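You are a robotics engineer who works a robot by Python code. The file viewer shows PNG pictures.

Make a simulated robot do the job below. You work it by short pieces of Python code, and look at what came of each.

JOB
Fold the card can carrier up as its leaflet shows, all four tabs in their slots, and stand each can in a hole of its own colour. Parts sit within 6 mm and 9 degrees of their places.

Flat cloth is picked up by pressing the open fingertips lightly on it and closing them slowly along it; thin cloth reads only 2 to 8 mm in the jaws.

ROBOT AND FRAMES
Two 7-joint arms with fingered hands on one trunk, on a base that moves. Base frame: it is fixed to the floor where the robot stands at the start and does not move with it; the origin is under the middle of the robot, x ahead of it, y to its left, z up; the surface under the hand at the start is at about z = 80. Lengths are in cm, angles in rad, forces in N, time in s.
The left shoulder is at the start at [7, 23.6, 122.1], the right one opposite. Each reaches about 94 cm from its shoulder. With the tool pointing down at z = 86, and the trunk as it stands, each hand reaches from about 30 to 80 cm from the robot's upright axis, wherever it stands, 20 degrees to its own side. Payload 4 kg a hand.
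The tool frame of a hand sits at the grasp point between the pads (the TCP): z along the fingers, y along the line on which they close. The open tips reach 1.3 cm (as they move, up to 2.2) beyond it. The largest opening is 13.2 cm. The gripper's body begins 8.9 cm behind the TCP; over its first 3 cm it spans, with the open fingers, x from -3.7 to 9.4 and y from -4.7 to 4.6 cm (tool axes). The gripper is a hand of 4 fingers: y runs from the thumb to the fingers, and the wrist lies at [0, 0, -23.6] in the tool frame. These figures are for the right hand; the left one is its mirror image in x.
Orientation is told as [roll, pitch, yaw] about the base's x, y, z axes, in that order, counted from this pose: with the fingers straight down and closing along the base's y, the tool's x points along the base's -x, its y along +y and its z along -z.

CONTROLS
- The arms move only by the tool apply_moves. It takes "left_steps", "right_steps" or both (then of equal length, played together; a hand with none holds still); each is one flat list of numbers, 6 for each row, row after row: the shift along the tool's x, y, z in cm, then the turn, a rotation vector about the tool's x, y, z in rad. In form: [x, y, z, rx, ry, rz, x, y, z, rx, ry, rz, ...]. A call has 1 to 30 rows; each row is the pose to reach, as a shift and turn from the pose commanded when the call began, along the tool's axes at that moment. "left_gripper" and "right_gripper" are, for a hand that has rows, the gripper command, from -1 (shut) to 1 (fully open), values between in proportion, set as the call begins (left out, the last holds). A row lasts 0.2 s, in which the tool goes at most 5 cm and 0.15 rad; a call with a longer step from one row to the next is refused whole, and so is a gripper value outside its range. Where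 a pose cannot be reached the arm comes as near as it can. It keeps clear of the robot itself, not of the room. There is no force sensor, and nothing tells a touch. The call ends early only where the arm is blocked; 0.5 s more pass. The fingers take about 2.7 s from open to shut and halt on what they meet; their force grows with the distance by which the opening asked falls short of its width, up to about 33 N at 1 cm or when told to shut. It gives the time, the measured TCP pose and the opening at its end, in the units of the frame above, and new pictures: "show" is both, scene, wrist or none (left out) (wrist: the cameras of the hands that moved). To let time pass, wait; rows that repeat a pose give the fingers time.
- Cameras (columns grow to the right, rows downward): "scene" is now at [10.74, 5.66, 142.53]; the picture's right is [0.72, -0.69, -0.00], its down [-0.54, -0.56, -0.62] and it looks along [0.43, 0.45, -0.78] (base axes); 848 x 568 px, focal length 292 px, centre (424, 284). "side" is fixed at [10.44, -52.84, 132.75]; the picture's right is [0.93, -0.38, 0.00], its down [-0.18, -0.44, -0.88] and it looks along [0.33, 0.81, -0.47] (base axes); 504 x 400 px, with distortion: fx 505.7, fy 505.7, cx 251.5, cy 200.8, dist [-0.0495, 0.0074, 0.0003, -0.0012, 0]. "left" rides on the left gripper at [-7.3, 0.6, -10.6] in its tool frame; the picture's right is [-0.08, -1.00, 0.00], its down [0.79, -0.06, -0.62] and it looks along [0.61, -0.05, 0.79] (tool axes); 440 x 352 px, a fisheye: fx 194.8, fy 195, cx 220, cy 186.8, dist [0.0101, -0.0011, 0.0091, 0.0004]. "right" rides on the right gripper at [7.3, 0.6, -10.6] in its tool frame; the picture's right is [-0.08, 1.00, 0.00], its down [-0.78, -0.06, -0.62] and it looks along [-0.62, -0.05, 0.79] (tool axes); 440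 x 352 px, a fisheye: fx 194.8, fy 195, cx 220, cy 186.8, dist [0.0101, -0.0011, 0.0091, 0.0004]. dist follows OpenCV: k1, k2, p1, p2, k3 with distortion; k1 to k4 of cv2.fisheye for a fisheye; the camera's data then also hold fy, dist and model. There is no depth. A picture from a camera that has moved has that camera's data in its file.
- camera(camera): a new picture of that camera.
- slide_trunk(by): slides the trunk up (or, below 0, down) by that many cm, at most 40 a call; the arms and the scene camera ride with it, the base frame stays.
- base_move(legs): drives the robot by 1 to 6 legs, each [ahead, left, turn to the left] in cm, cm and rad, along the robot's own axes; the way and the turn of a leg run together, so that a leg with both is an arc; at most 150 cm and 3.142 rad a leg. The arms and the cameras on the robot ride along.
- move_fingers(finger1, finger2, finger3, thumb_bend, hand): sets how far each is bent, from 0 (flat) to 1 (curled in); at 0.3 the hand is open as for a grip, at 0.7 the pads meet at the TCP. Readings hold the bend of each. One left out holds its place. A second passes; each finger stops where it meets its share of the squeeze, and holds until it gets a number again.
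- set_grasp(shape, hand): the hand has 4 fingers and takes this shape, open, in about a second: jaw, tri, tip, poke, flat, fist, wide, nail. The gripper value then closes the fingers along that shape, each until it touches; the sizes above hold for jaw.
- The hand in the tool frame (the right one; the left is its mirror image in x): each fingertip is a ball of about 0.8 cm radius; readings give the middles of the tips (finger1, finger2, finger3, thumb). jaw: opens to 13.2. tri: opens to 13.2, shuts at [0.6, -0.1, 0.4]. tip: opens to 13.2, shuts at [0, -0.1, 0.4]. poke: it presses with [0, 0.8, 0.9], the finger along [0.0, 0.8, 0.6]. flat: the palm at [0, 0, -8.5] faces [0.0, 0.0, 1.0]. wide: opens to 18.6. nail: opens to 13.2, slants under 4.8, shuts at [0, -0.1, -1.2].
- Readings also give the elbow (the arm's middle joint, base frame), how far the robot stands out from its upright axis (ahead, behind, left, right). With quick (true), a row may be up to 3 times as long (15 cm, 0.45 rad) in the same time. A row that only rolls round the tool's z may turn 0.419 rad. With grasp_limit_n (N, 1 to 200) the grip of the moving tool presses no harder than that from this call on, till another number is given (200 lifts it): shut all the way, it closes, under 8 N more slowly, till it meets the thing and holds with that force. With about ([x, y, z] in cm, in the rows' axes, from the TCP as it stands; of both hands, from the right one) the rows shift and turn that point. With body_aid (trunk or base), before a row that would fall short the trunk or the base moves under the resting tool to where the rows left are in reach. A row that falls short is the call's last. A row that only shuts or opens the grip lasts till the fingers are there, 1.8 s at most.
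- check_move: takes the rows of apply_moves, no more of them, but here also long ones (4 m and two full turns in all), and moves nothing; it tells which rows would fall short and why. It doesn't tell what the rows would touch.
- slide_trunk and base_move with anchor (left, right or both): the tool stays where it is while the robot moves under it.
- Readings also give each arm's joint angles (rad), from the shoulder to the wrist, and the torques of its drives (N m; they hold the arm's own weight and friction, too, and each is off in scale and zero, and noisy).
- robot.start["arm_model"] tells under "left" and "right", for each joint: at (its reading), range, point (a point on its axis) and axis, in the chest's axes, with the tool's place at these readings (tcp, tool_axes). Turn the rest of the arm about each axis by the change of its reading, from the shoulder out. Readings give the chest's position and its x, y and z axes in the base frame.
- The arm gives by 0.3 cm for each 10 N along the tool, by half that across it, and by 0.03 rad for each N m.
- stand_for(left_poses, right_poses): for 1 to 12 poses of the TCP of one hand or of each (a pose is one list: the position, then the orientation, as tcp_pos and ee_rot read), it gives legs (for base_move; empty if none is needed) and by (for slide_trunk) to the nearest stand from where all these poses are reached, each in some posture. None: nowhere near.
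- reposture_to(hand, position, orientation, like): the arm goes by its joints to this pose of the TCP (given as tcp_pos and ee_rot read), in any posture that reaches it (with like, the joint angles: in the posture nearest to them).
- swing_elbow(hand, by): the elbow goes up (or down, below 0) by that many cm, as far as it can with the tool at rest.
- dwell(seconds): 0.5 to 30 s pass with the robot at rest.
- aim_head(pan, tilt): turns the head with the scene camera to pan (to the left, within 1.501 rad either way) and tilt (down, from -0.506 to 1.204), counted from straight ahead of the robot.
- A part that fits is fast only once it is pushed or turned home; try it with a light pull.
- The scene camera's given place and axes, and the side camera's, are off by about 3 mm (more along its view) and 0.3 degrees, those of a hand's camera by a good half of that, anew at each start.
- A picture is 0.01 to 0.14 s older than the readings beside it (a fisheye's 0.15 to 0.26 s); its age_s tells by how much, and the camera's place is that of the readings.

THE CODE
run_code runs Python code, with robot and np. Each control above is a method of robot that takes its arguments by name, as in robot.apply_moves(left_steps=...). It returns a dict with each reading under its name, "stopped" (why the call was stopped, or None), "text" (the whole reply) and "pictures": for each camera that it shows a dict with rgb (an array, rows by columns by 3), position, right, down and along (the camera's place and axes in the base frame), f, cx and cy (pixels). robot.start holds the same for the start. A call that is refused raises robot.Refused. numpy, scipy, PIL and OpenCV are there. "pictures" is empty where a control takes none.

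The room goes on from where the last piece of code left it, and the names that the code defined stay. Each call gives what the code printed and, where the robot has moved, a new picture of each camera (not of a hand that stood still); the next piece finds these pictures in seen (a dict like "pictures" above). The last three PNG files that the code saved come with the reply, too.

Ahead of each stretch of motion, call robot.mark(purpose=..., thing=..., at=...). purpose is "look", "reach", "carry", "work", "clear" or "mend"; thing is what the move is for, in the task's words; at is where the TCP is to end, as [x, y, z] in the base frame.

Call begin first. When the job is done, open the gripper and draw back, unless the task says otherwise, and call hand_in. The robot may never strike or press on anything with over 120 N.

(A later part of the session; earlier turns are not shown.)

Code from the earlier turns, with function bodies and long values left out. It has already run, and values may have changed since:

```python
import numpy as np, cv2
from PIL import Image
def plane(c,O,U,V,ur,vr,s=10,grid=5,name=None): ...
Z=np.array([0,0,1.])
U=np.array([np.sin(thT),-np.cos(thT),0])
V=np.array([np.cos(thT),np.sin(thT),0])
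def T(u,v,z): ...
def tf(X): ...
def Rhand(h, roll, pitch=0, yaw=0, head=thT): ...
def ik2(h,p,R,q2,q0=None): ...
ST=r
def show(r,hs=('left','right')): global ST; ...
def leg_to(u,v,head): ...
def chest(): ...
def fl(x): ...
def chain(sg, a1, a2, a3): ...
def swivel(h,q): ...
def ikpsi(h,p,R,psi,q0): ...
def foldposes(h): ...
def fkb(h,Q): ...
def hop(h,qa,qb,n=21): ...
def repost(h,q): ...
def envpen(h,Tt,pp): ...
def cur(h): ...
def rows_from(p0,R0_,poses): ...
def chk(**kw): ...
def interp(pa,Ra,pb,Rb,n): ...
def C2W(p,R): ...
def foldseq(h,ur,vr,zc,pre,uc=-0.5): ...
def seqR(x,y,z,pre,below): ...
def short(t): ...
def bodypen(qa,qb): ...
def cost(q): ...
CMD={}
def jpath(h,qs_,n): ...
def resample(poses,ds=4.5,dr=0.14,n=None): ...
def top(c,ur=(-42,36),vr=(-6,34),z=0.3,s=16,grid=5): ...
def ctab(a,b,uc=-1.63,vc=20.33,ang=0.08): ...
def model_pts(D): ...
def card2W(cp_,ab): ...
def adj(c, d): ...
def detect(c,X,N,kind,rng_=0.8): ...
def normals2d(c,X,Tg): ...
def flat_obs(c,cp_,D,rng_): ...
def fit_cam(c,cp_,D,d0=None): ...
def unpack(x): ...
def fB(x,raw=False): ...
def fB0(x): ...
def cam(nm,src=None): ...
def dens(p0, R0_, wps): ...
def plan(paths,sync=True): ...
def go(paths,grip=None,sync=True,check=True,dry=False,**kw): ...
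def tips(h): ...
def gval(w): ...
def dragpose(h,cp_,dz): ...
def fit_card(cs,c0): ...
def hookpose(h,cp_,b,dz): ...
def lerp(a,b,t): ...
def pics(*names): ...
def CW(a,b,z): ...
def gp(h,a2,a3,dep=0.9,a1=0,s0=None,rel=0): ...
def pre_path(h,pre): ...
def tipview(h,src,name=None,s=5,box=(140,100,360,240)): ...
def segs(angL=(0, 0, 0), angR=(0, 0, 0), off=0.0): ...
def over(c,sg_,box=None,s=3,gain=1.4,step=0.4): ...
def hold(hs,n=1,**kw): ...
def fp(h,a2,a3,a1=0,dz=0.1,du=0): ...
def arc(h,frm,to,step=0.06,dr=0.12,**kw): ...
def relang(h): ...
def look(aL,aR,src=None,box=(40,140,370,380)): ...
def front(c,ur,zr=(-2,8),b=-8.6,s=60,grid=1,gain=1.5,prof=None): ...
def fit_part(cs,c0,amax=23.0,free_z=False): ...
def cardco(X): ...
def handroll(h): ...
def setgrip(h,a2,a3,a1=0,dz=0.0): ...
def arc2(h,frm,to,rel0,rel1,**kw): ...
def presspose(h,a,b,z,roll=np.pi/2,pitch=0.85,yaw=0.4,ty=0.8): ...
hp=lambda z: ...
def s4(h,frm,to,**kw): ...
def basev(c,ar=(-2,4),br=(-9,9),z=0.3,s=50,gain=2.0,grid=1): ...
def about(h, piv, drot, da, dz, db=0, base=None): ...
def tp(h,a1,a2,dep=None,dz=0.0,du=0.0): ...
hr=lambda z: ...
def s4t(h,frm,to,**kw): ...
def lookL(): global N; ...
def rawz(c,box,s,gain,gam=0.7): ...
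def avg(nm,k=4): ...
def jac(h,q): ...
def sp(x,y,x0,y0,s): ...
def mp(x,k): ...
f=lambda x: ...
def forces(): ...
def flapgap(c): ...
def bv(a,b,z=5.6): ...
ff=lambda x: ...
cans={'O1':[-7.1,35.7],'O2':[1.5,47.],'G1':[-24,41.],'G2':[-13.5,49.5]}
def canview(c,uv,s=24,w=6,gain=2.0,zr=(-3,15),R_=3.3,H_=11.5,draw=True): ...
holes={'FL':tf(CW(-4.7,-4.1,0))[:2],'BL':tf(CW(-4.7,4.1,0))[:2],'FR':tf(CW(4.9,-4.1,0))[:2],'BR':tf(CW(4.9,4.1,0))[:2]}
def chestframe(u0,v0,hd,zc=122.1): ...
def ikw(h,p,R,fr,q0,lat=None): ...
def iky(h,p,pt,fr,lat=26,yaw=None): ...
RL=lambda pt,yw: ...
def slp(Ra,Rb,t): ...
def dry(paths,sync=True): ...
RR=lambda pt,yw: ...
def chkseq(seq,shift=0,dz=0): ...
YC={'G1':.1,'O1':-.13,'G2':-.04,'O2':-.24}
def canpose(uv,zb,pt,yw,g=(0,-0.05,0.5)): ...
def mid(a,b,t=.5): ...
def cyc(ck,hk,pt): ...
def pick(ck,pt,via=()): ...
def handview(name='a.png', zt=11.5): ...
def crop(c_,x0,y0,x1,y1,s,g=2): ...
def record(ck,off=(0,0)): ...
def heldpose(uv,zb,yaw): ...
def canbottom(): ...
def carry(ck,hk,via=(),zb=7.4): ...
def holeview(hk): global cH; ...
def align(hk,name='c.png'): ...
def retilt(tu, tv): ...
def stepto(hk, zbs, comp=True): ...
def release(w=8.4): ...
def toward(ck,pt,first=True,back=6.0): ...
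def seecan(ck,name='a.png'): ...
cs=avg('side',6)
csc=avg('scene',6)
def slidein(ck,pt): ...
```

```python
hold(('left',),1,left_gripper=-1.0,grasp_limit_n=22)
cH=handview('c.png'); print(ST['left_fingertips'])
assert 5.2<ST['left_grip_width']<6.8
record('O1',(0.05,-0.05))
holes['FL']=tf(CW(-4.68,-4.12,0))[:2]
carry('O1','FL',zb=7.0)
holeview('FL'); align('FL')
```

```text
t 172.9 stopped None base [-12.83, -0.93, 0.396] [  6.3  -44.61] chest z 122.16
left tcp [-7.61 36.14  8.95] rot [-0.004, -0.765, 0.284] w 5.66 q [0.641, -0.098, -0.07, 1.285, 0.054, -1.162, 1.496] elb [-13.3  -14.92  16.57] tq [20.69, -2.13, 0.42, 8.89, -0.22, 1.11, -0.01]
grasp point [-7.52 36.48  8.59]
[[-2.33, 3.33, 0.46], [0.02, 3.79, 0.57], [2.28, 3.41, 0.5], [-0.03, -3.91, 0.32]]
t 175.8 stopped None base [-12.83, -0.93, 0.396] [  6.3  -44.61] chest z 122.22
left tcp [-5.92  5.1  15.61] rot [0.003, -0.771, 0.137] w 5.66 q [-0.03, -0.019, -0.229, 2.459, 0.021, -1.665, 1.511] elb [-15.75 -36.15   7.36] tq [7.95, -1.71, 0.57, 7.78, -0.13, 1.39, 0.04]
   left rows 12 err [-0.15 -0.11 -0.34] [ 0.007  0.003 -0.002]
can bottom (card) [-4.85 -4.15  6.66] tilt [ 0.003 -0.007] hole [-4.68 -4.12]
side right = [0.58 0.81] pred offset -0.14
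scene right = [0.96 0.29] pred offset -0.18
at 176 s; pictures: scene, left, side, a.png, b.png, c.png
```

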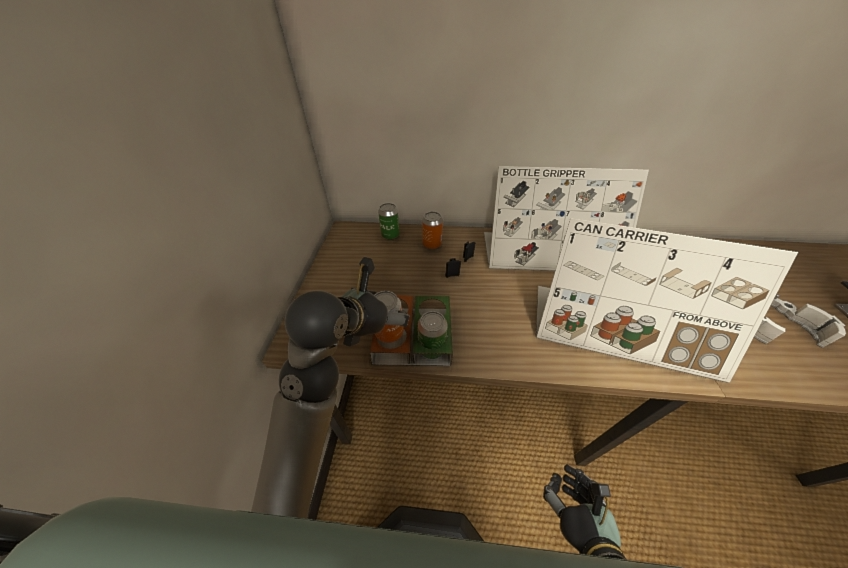

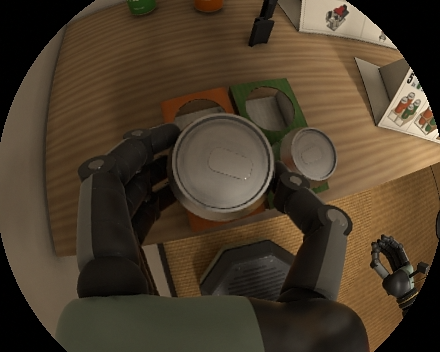

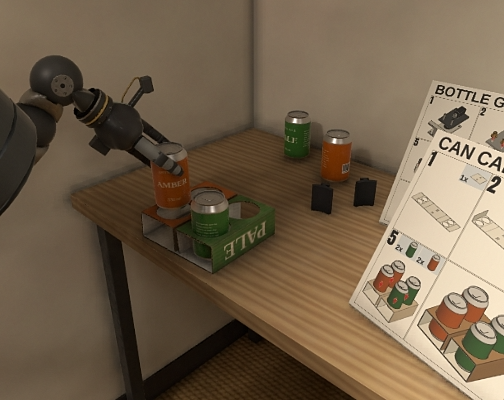

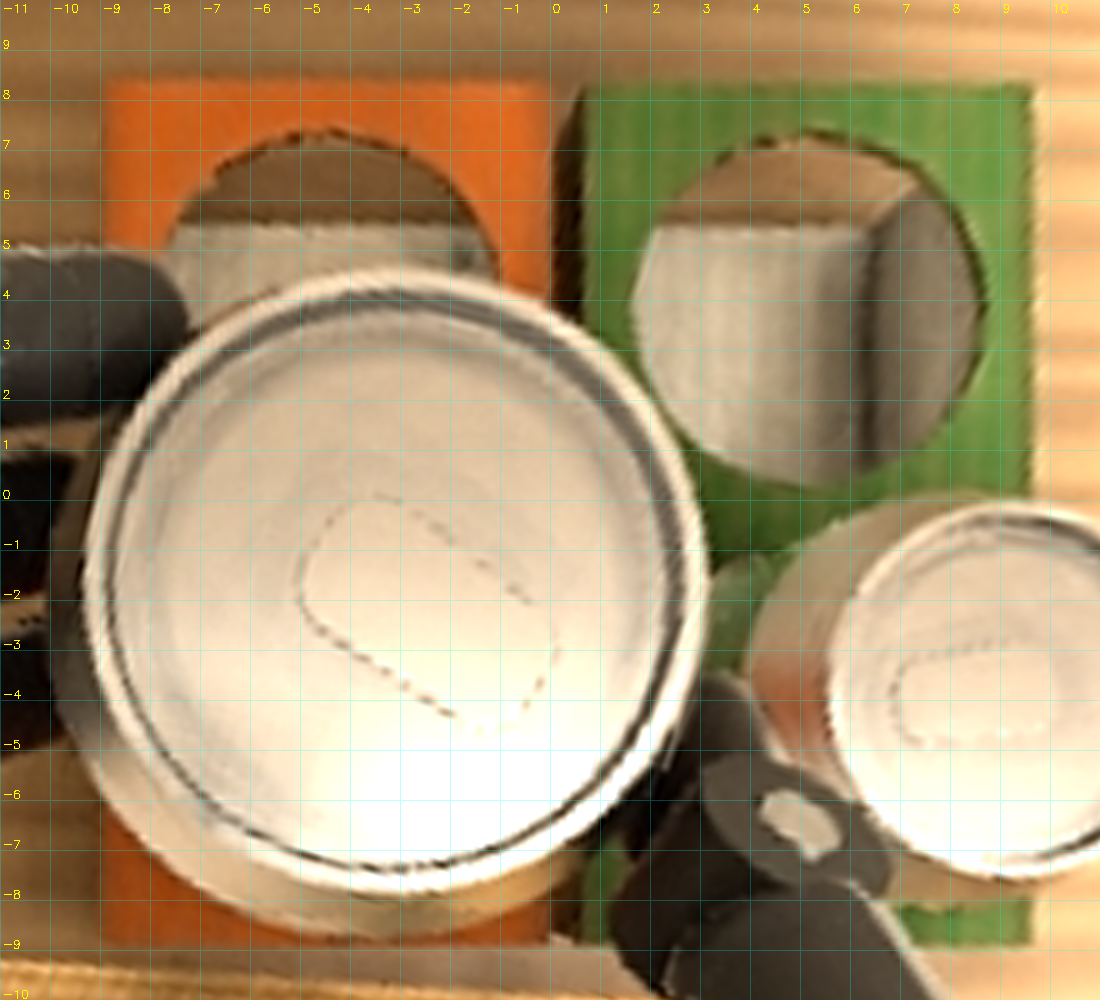

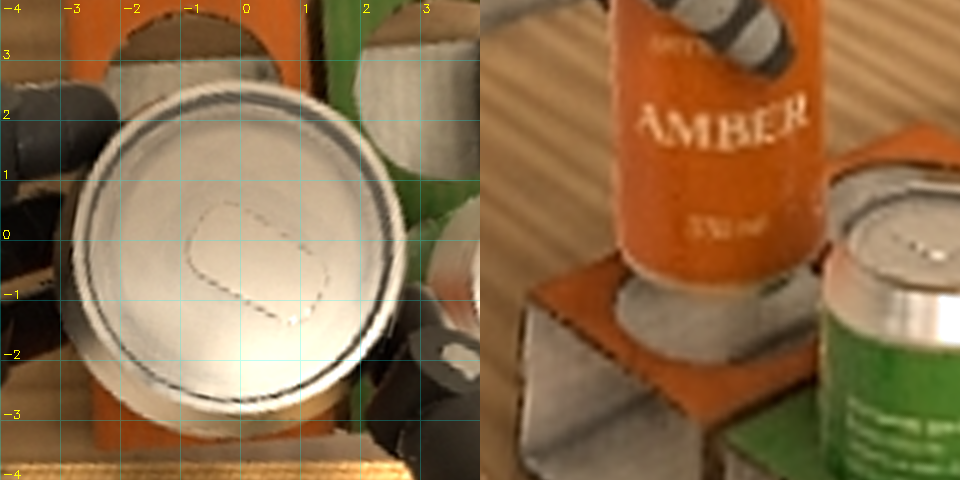

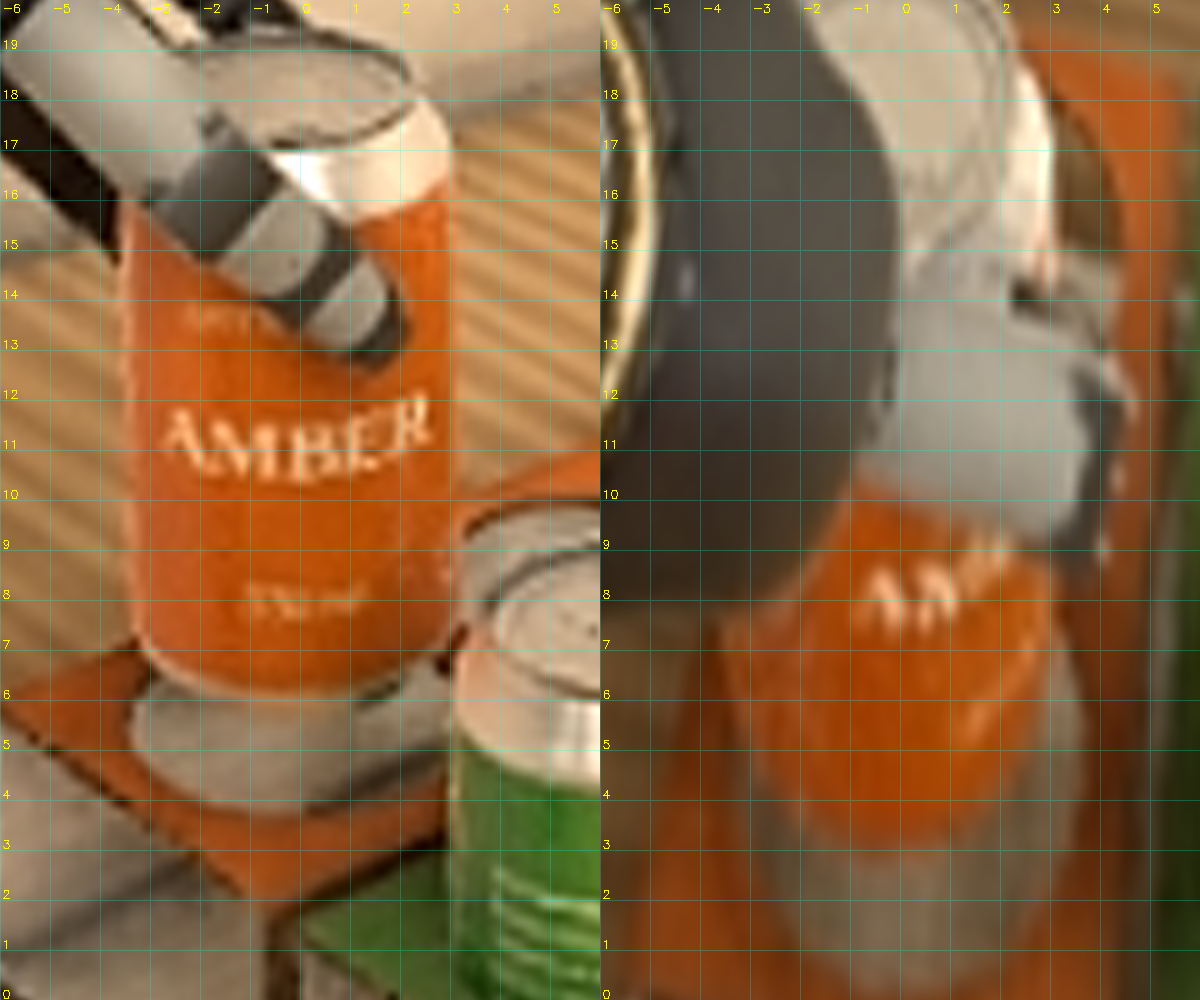

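```python
retilt(0.003,-0.022)
holes['FL']=holes['FL']+np.array([0.1,-0.05])
stepto('FL',[(5.9,0.5)],comp=0.8)
align('FL')
```

```text
t 176.8 stopped None base [-12.83, -0.93, 0.396] [  6.3  -44.61] chest z 122.22
left tcp [-5.43  5.16 14.74] rot [-0.009, -0.75, 0.145] w 5.66 q [-0.033, -0.014, -0.241, 2.438, 0.017, -1.658, 1.529] elb [-15.57 -36.2    7.34] tq [6.92, -1.42, 0.71, 7.85, -0.2, 1.47, 0.0]
   left rows 3 err [ 0.12 -0.09 -0.11] [-0.001  0.    -0.002]
can bottom-hole [ 0.24 -0.01] z 5.79 tilt [0.    0.001]
side right = [0.58 0.81] pred offset 0.13
scene right = [0.96 0.28] pred offset 0.23
at 177 s; pictures: scene, left, side, c.png
```

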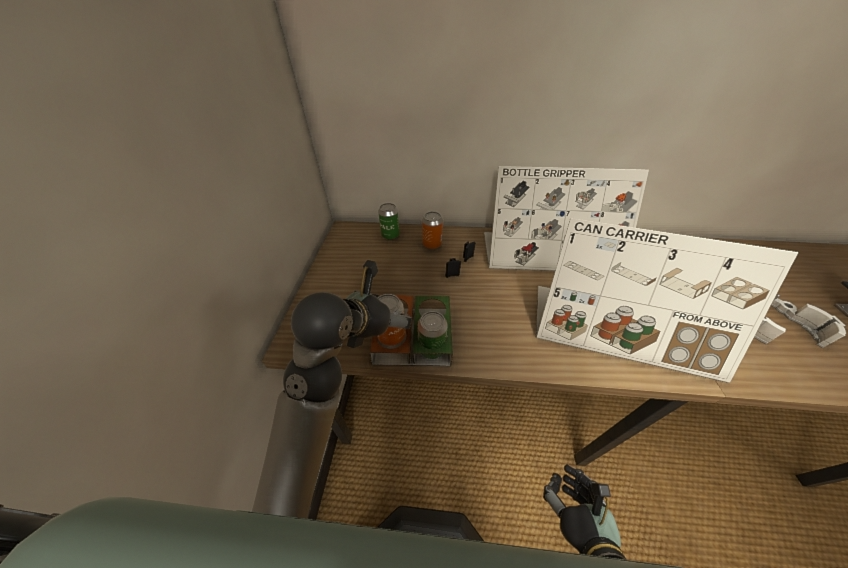

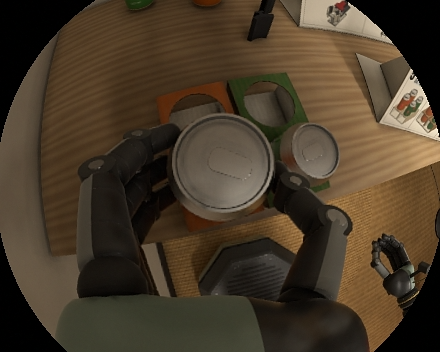

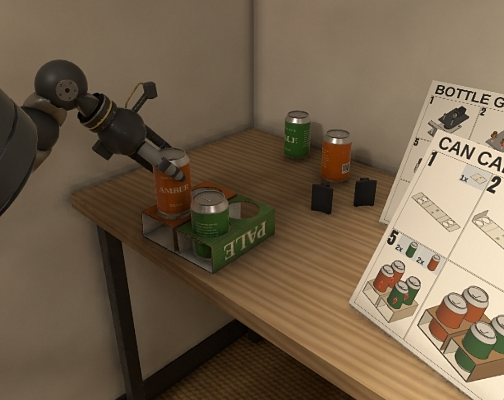

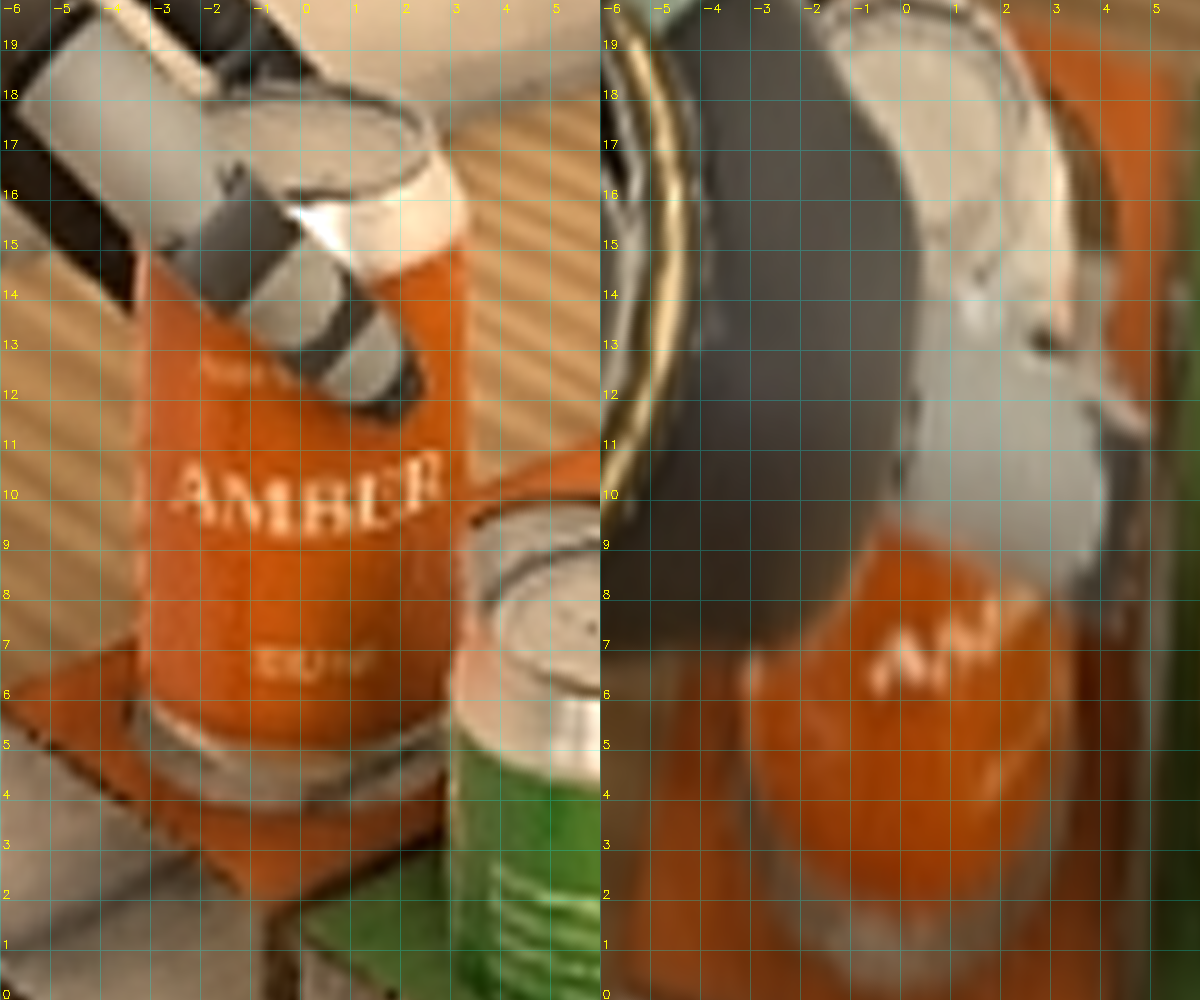

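```python
holes['FL']=holes['FL']+np.array([0.06,0.06])
stepto('FL',[(4.6,0.6),(1.2,1.3),(0.15,0.5)],comp=0)
align('FL')
```

```text
t 178.4 stopped None base [-12.83, -0.93, 0.396] [  6.3  -44.61] chest z 122.23
left tcp [-5.49  5.17  9.14] rot [-0.007, -0.755, 0.143] w 5.66 q [-0.155, 0.003, -0.236, 2.367, 0.028, -1.461, 1.506] elb [-16.57 -40.25   7.33] tq [4.16, -0.72, 0.43, 7.44, 0.01, 0.72, 0.02]
   left rows 7 err [ 0.12 -0.06  0.04] [ 0.005  0.    -0.003]
can bottom-hole [ 0.12 -0.02] z 0.19 tilt [ 0.    -0.005]
side right = [0.58 0.81] pred offset 0.05
scene right = [0.96 0.28] pred offset 0.11
at 178 s; pictures: scene, left, side, c.png
```

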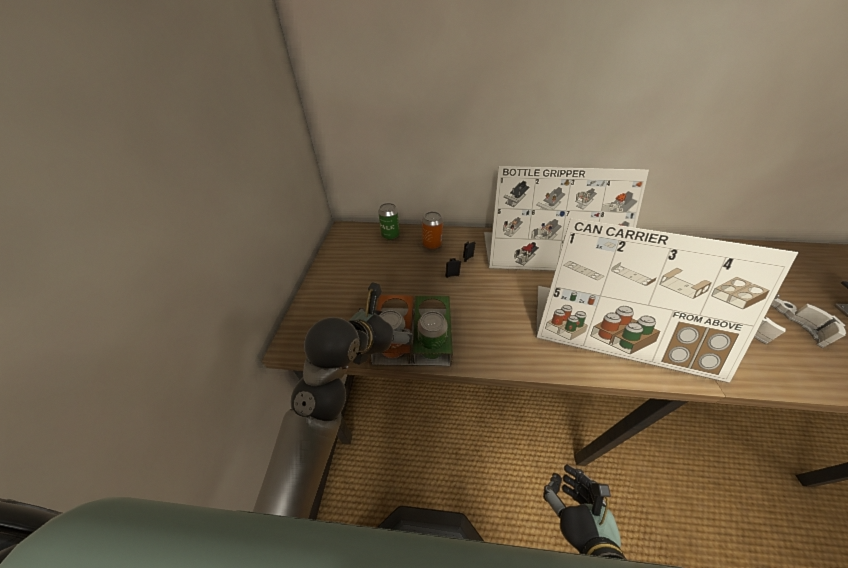

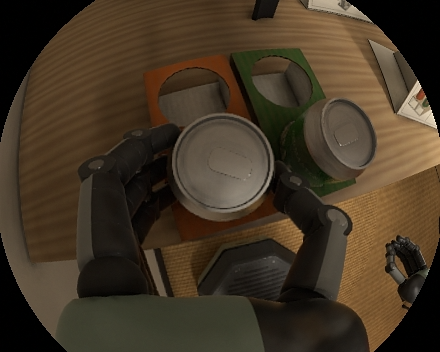

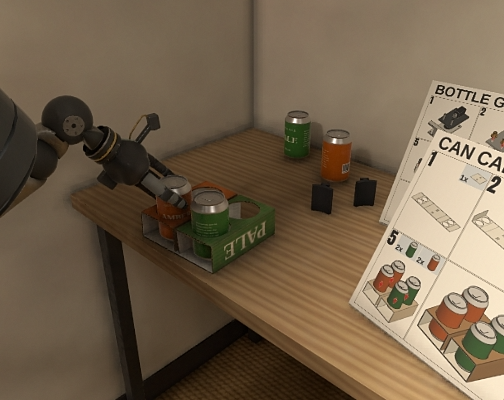

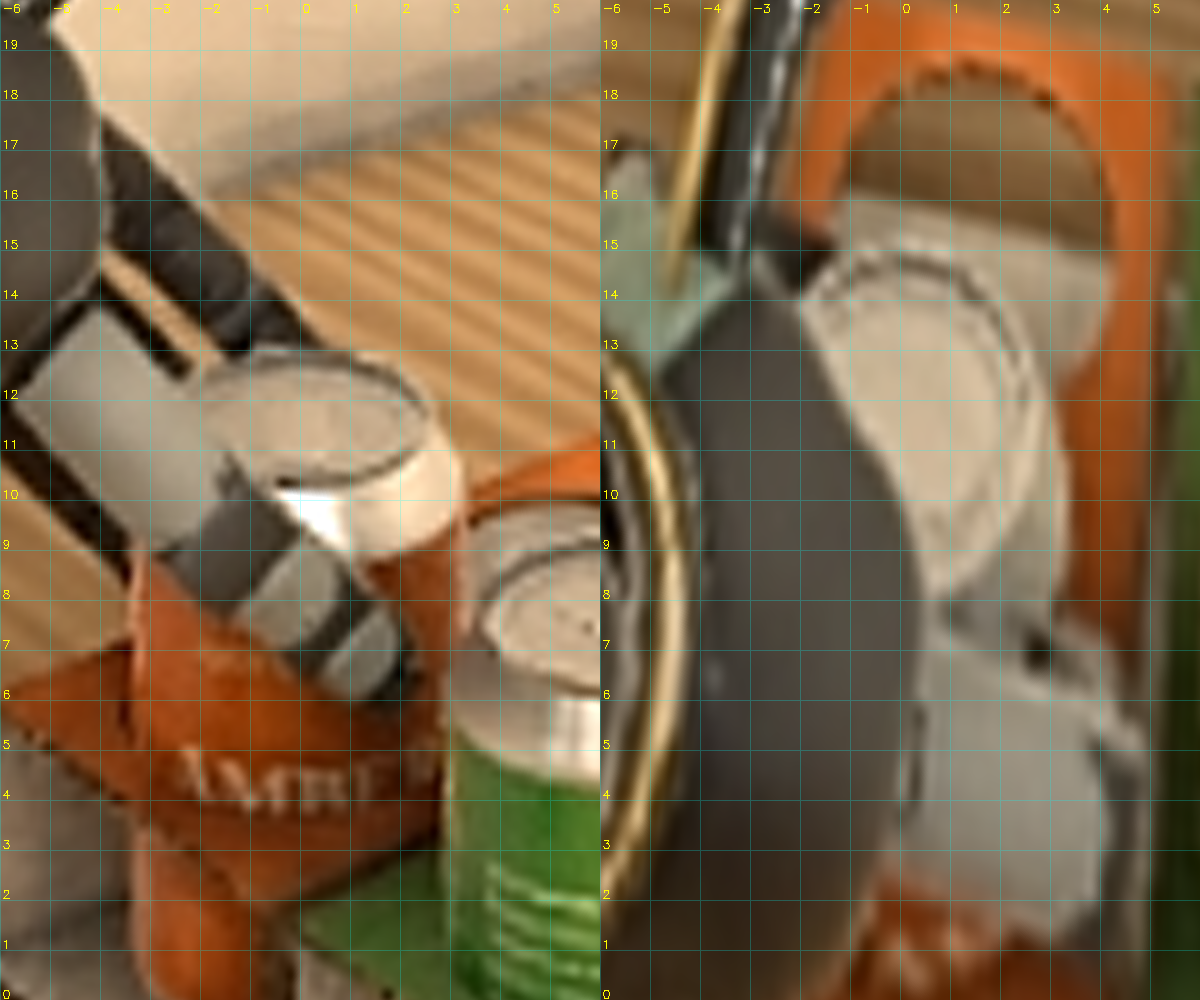

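```python
release()
cans['G2']=np.array([-13.9,51.85]); STEP=8.5
path=toward('G2',0.9)
path=path[:2]+[(path[2][0]-STEP/2*V,)+path[2][1:],(path[4][0]-STEP*V,path[4][1],3.2)]
go({'left':path})
r=robot.base_move(legs=[[STEP,0,0]]); show(r); CMD.clear()
seecan('G2')
cs=avg('side',6); csc=avg('scene',6)
Image.fromarray(np.hstack([crop(cs,130,160,290,290,5),crop(csc,345,300,475,430,5)])).save('b.png')
```

```text
t 180.6 stopped None base [-12.83, -0.93, 0.396] [  6.3  -44.61] chest z 122.22
left tcp [-5.55  5.25  8.99] rot [-0.006, -0.753, 0.144] w 8.24 q [-0.157, 0.0, -0.234, 2.361, 0.03, -1.456, 1.501] elb [-16.23 -40.07   7.3 ] tq [5.04, -1.48, 0.47, 7.31, -0.11, 0.87, -0.09]
t 184.0 stopped None base [-12.83, -0.93, 0.396] [  6.3  -44.61] chest z 122.08
left tcp [-14.12  39.22  13.42] rot [-0.005, -0.667, 0.368] w 8.24 q [0.848, -0.042, 0.005, 1.11, 0.061, -1.29, 1.492] elb [-15.38  -9.84  21.62] tq [21.25, 0.61, 0.29, 8.43, -0.11, 0.79, -0.01]
   left rows 14 err [-0.01 -0.09 -0.07] [-0.004 -0.004 -0.001]
t 185.7 stopped None base [-5.63, 1.67, 0.398] [  6.75 -36.96] chest z 121.99
left tcp [-13.95  47.53  13.47] rot [-0.005, -0.667, 0.368] w 8.24 q [0.846, -0.04, 0.003, 1.114, 0.061, -1.29, 1.492] elb [-15.34  -1.54  21.76] tq [21.05, -0.23, 0.72, 8.08, -0.1, 0.74, -0.03]
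right tcp [33.66 -8.81 -9.68] rot [0.002, 0.875, -2.738] w 0.45 q [-1.009, -0.208, 0.288, 2.222, -0.36, -0.307, 1.573] elb [ 23.43 -57.31  21.32] tq [-7.29, -1.12, 0.7, 7.53, -0.05, 0.77, -0.03]
at 186 s; pictures: scene, right, left, side, a.png, b.png
```

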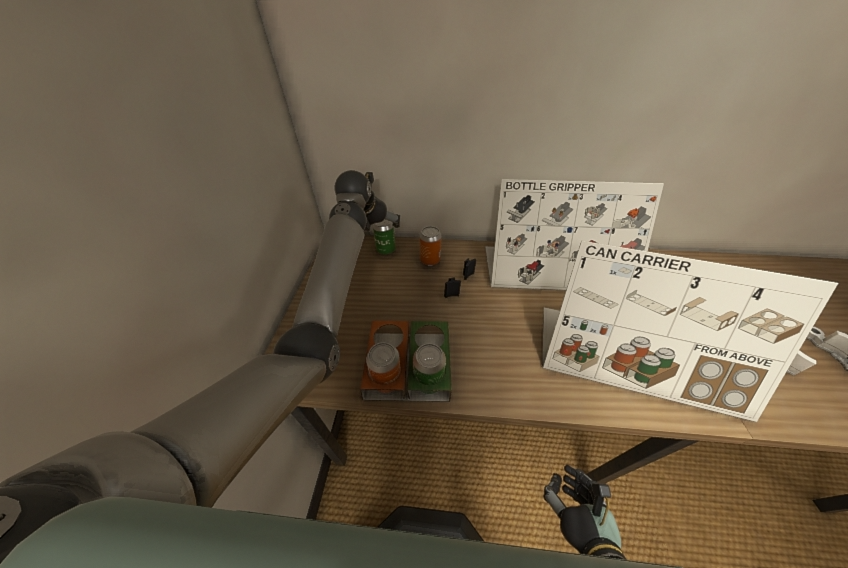

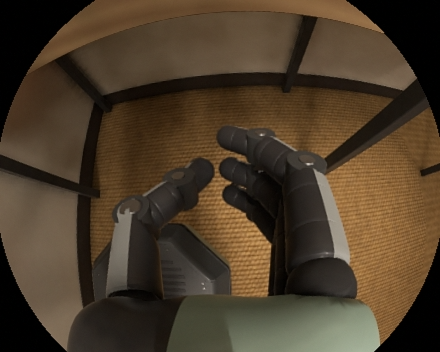

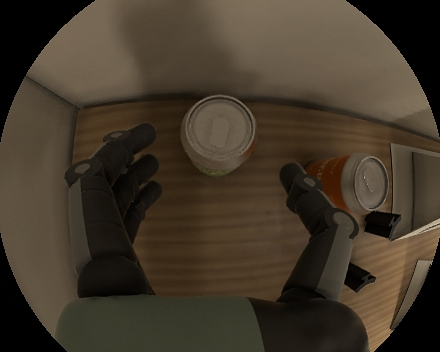

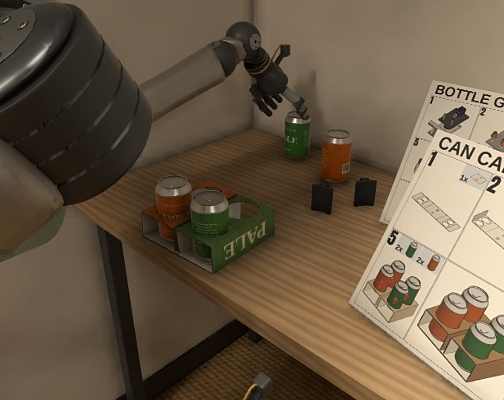

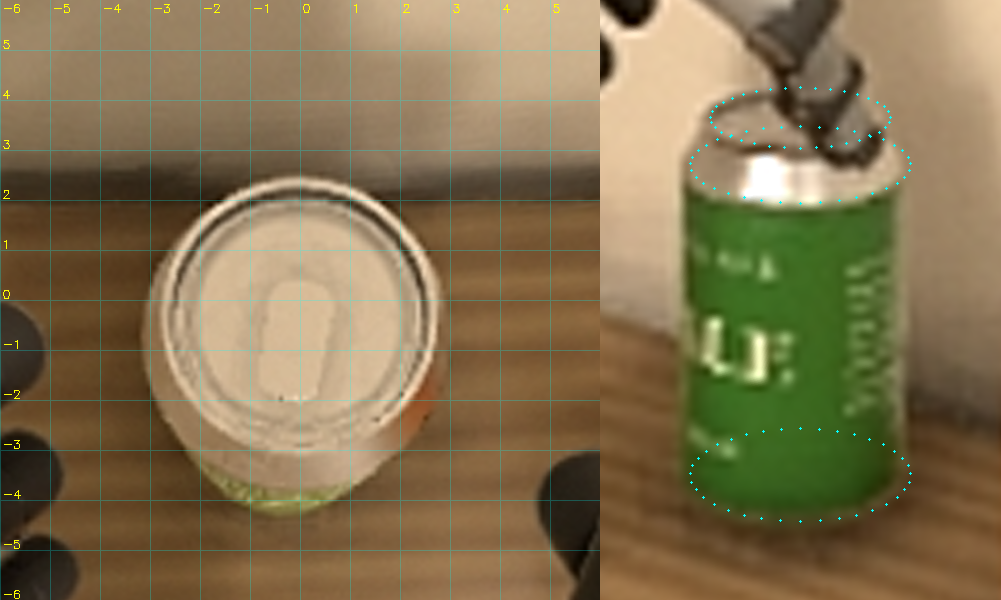

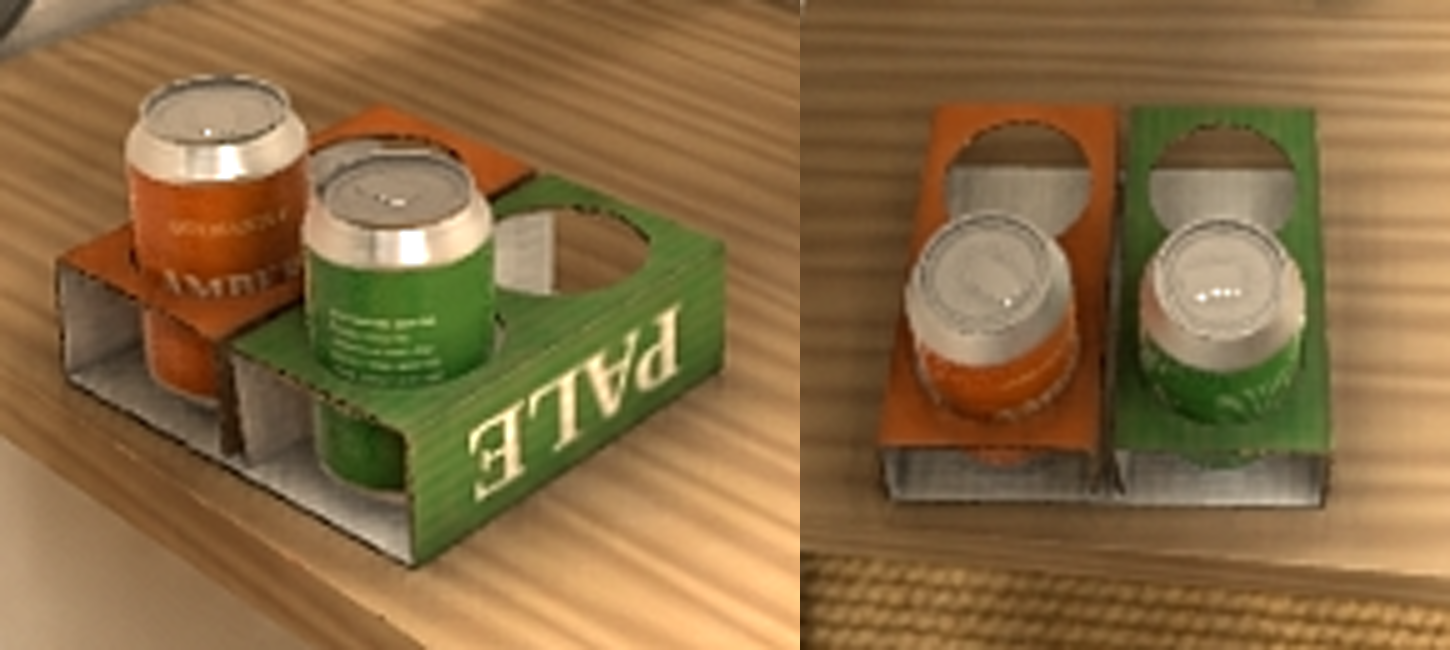

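```python
cans['G2']=np.array([-13.92,51.6]); HG=8.55
CMD['left']=cur('left')
slidein('G2',0.9); cH=handview()
```

```text
t 187.0 stopped None base [-5.64, 1.67, 0.398] [  6.75 -36.97] chest z 121.99
left tcp [-14.09  51.3    9.04] rot [-0.005, -0.667, 0.368] w 8.24 q [0.962, -0.042, 0.028, 0.778, 0.051, -1.068, 1.487] elb [-15.13   0.68  24.85] tq [23.4, 0.27, 0.49, 8.2, -0.11, 0.79, -0.03]
   left rows 4 err [-0.11  0.01  0.1 ] [-0.004 -0.004 -0.001]
grasp point [-14.03  51.61   8.65]
at 187 s; pictures: scene, left, side, a.png
```

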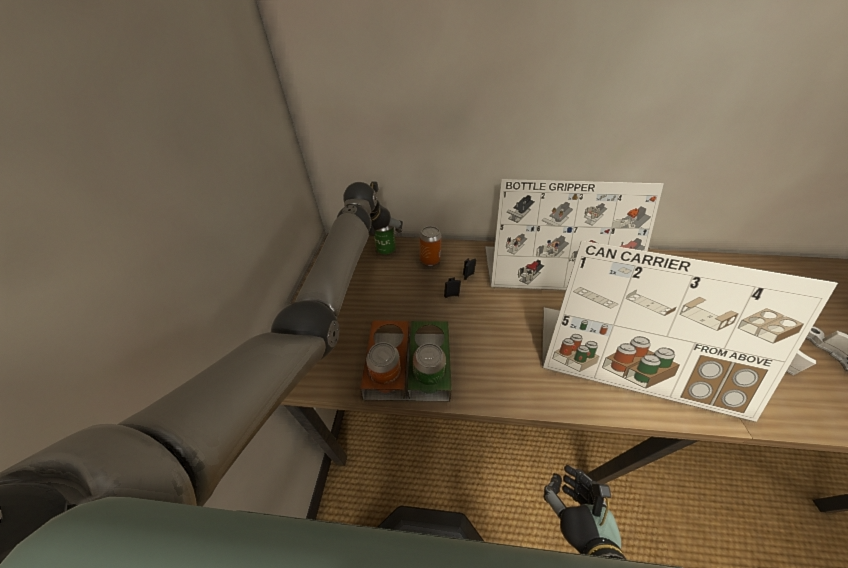

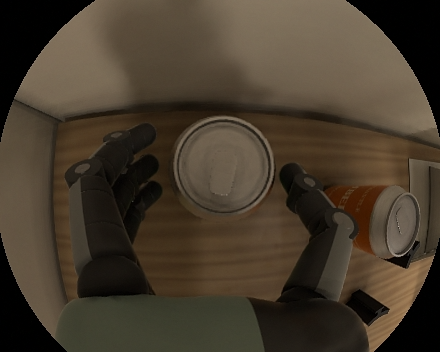

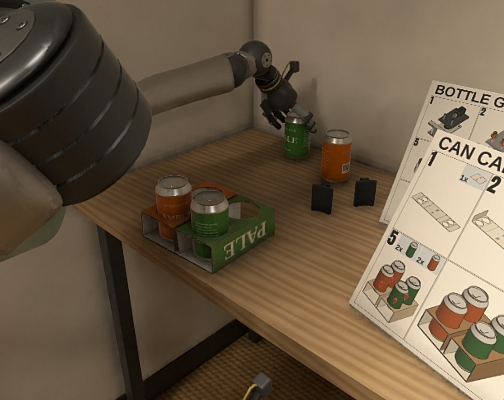

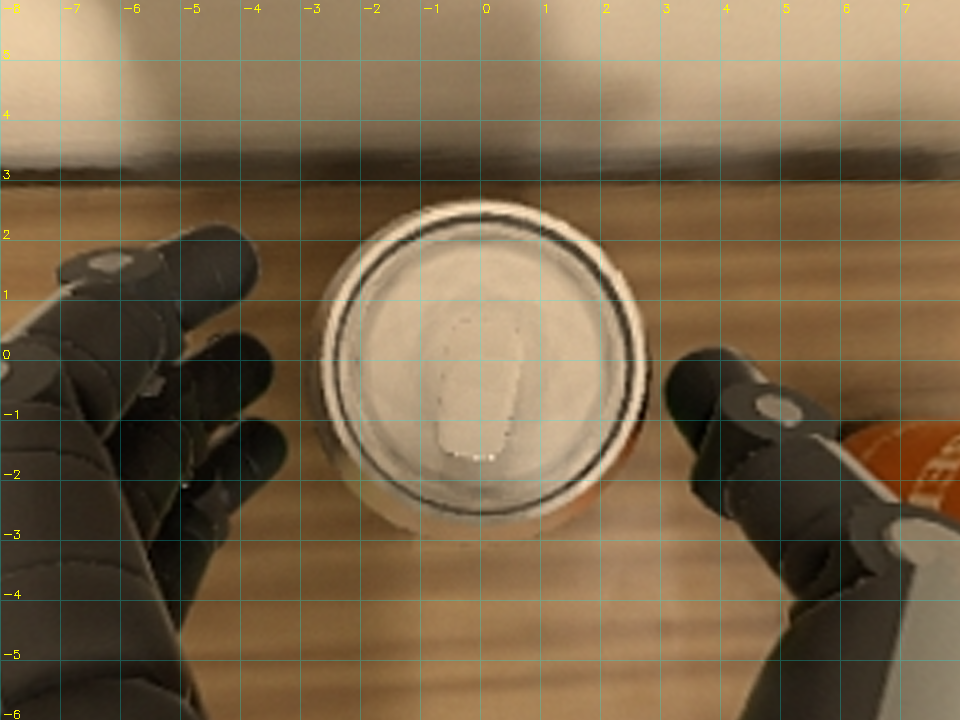

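```python
hold(('left',),1,left_gripper=-1.0,grasp_limit_n=22)
print(ST['left_fingertips'])
assert 5.2<ST['left_grip_width']<6.8
record('G2',(0.03,-0.03))
holes['BR']=tf(CW(5.0,4.05,0))[:2]
carry('G2','BR',zb=7.0)
holeview('BR'); align('BR')
```

```text
t 189.4 stopped None base [-5.64, 1.67, 0.398] [  6.75 -36.97] chest z 122.06
left tcp [-14.11  51.22   8.95] rot [-0.007, -0.666, 0.366] w 5.65 q [0.963, -0.042, 0.03, 0.773, 0.051, -1.068, 1.487] elb [-15.13   0.68  24.85] tq [23.99, 1.01, 0.92, 9.39, -0.1, 1.06, -0.05]
[[-2.29, 3.36, 0.49], [0.02, 3.73, 0.48], [2.31, 3.32, 0.53], [-0.01, -3.99, 0.26]]
t 193.0 stopped None base [-5.64, 1.67, 0.398] [  6.75 -36.97] chest z 122.21
left tcp [ 3.52 14.34 15.73] rot [0.008, -0.672, -0.053] w 5.6 q [0.138, -0.087, -0.4, 2.302, -0.023, -1.792, 1.543] elb [-12.47 -22.26   8.22] tq [10.3, -4.97, 0.73, 7.33, -0.02, 1.22, -0.03]
   left rows 15 err [ 0.25  0.24 -0.22] [0.011 0.008 0.   ]
can bottom (card) [5.2  4.36 6.78] tilt [ 0.008 -0.011] hole [5.   4.05]
side right = [0.7  0.72] pred offset 0.36
scene right = [1.   0.06] pred offset 0.2
at 193 s; pictures: scene, left, side, a.png, b.png, c.png
```

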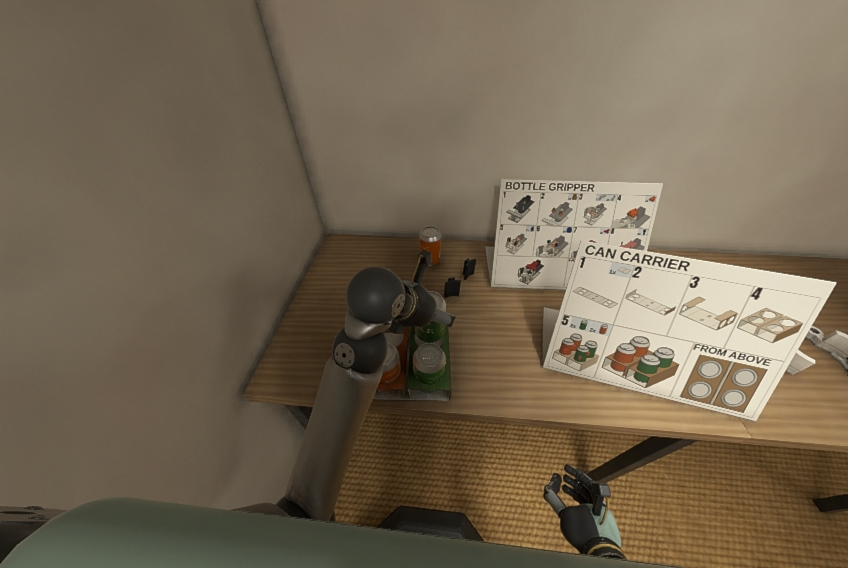

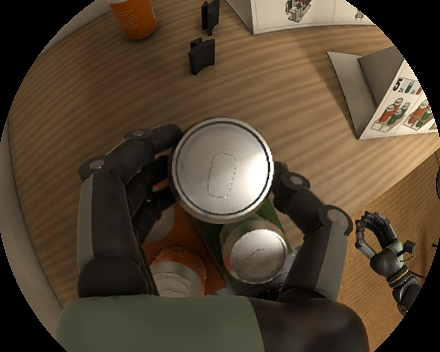

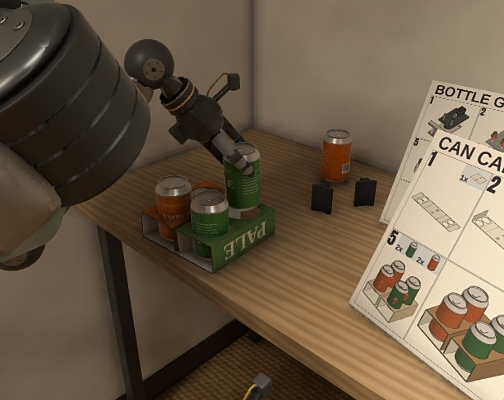

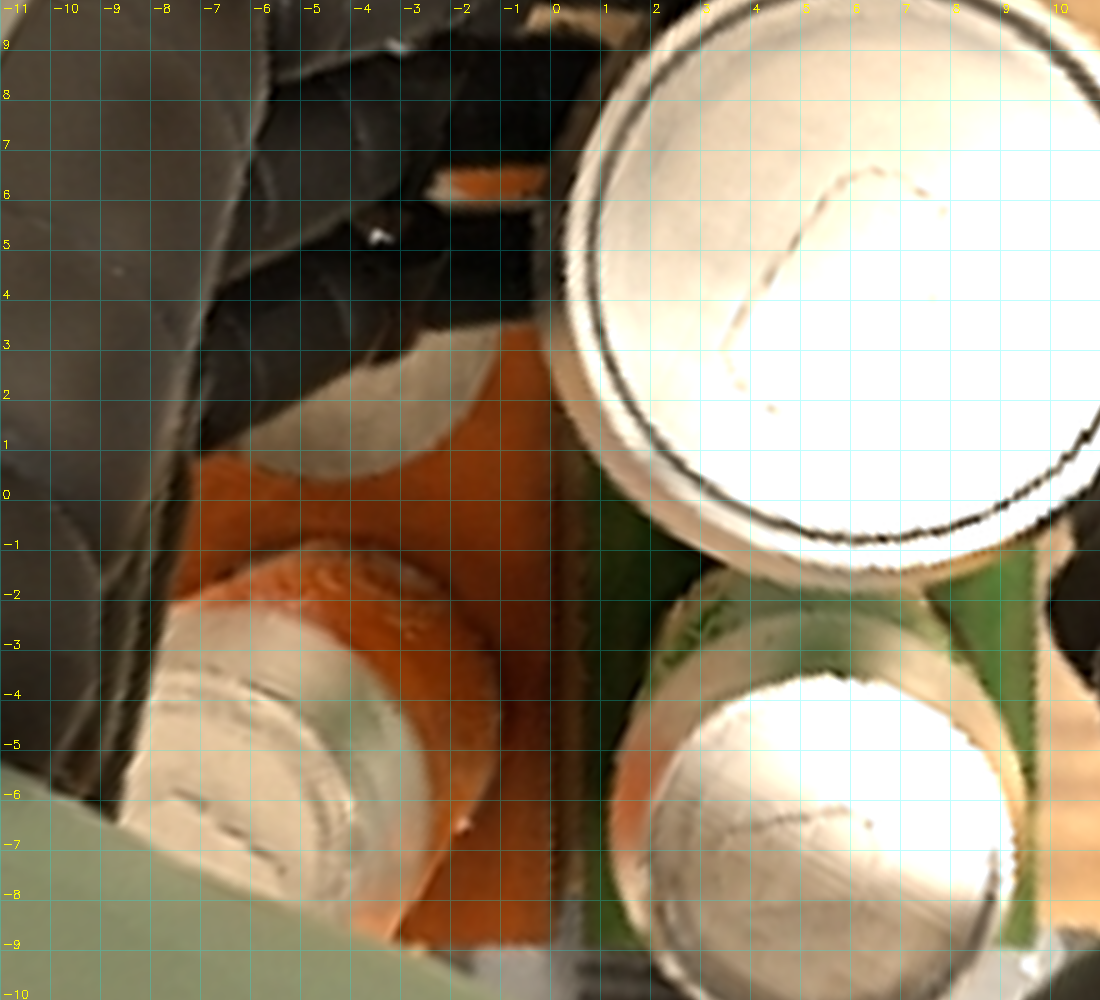

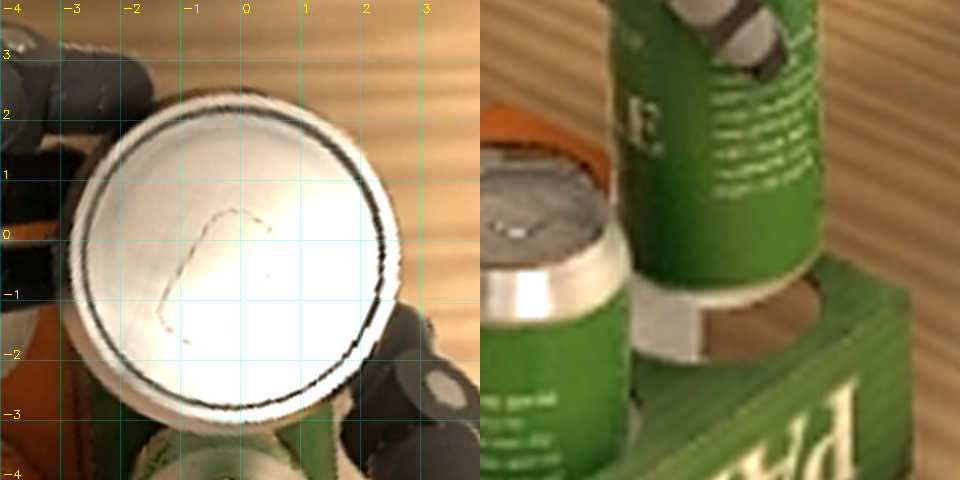

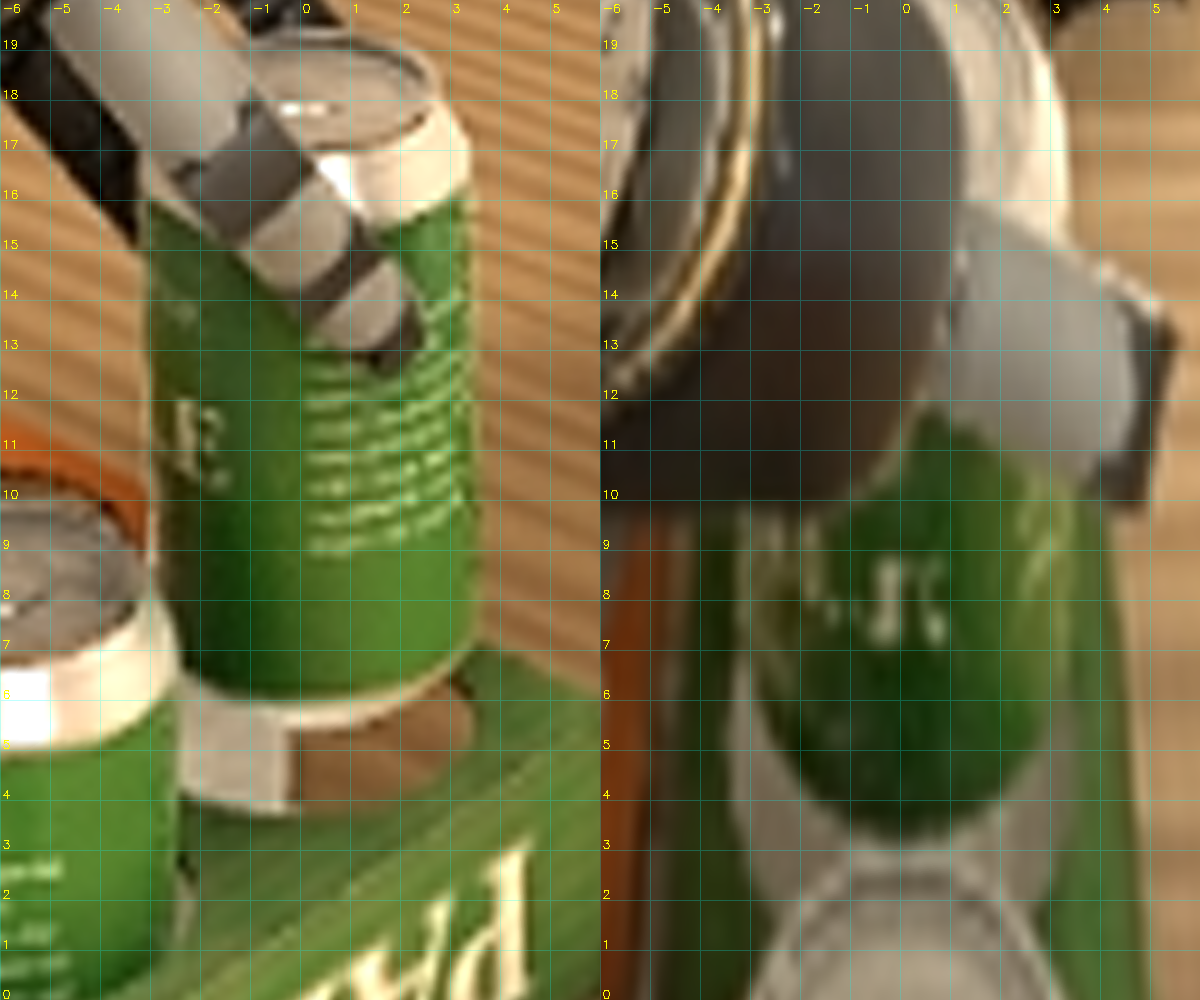

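```python
retilt(0.002,-0.034)
holes['BR']=holes['BR']+np.array([0.12,0.08])
stepto('BR',[(5.9,0.5)],comp=0.6)
align('BR')
```

```text
t 194.0 stopped None base [-5.64, 1.67, 0.398] [  6.75 -36.97] chest z 122.21
left tcp [ 3.21 14.22 14.48] rot [-0.009, -0.646, -0.041] w 5.59 q [0.12, -0.099, -0.387, 2.286, -0.012, -1.789, 1.522] elb [-12.33 -22.78   8.37] tq [10.13, -5.15, 0.81, 7.37, 0.0, 1.32, -0.06]
   left rows 3 err [-0.04  0.16 -0.38] [0.005 0.001 0.002]
can bottom-hole [-0.2   0.06] z 5.52 tilt [ 0.001 -0.005]
side right = [0.7  0.72] pred offset -0.1
scene right = [1.   0.06] pred offset -0.2
at 194 s; pictures: scene, left, side, c.png
```

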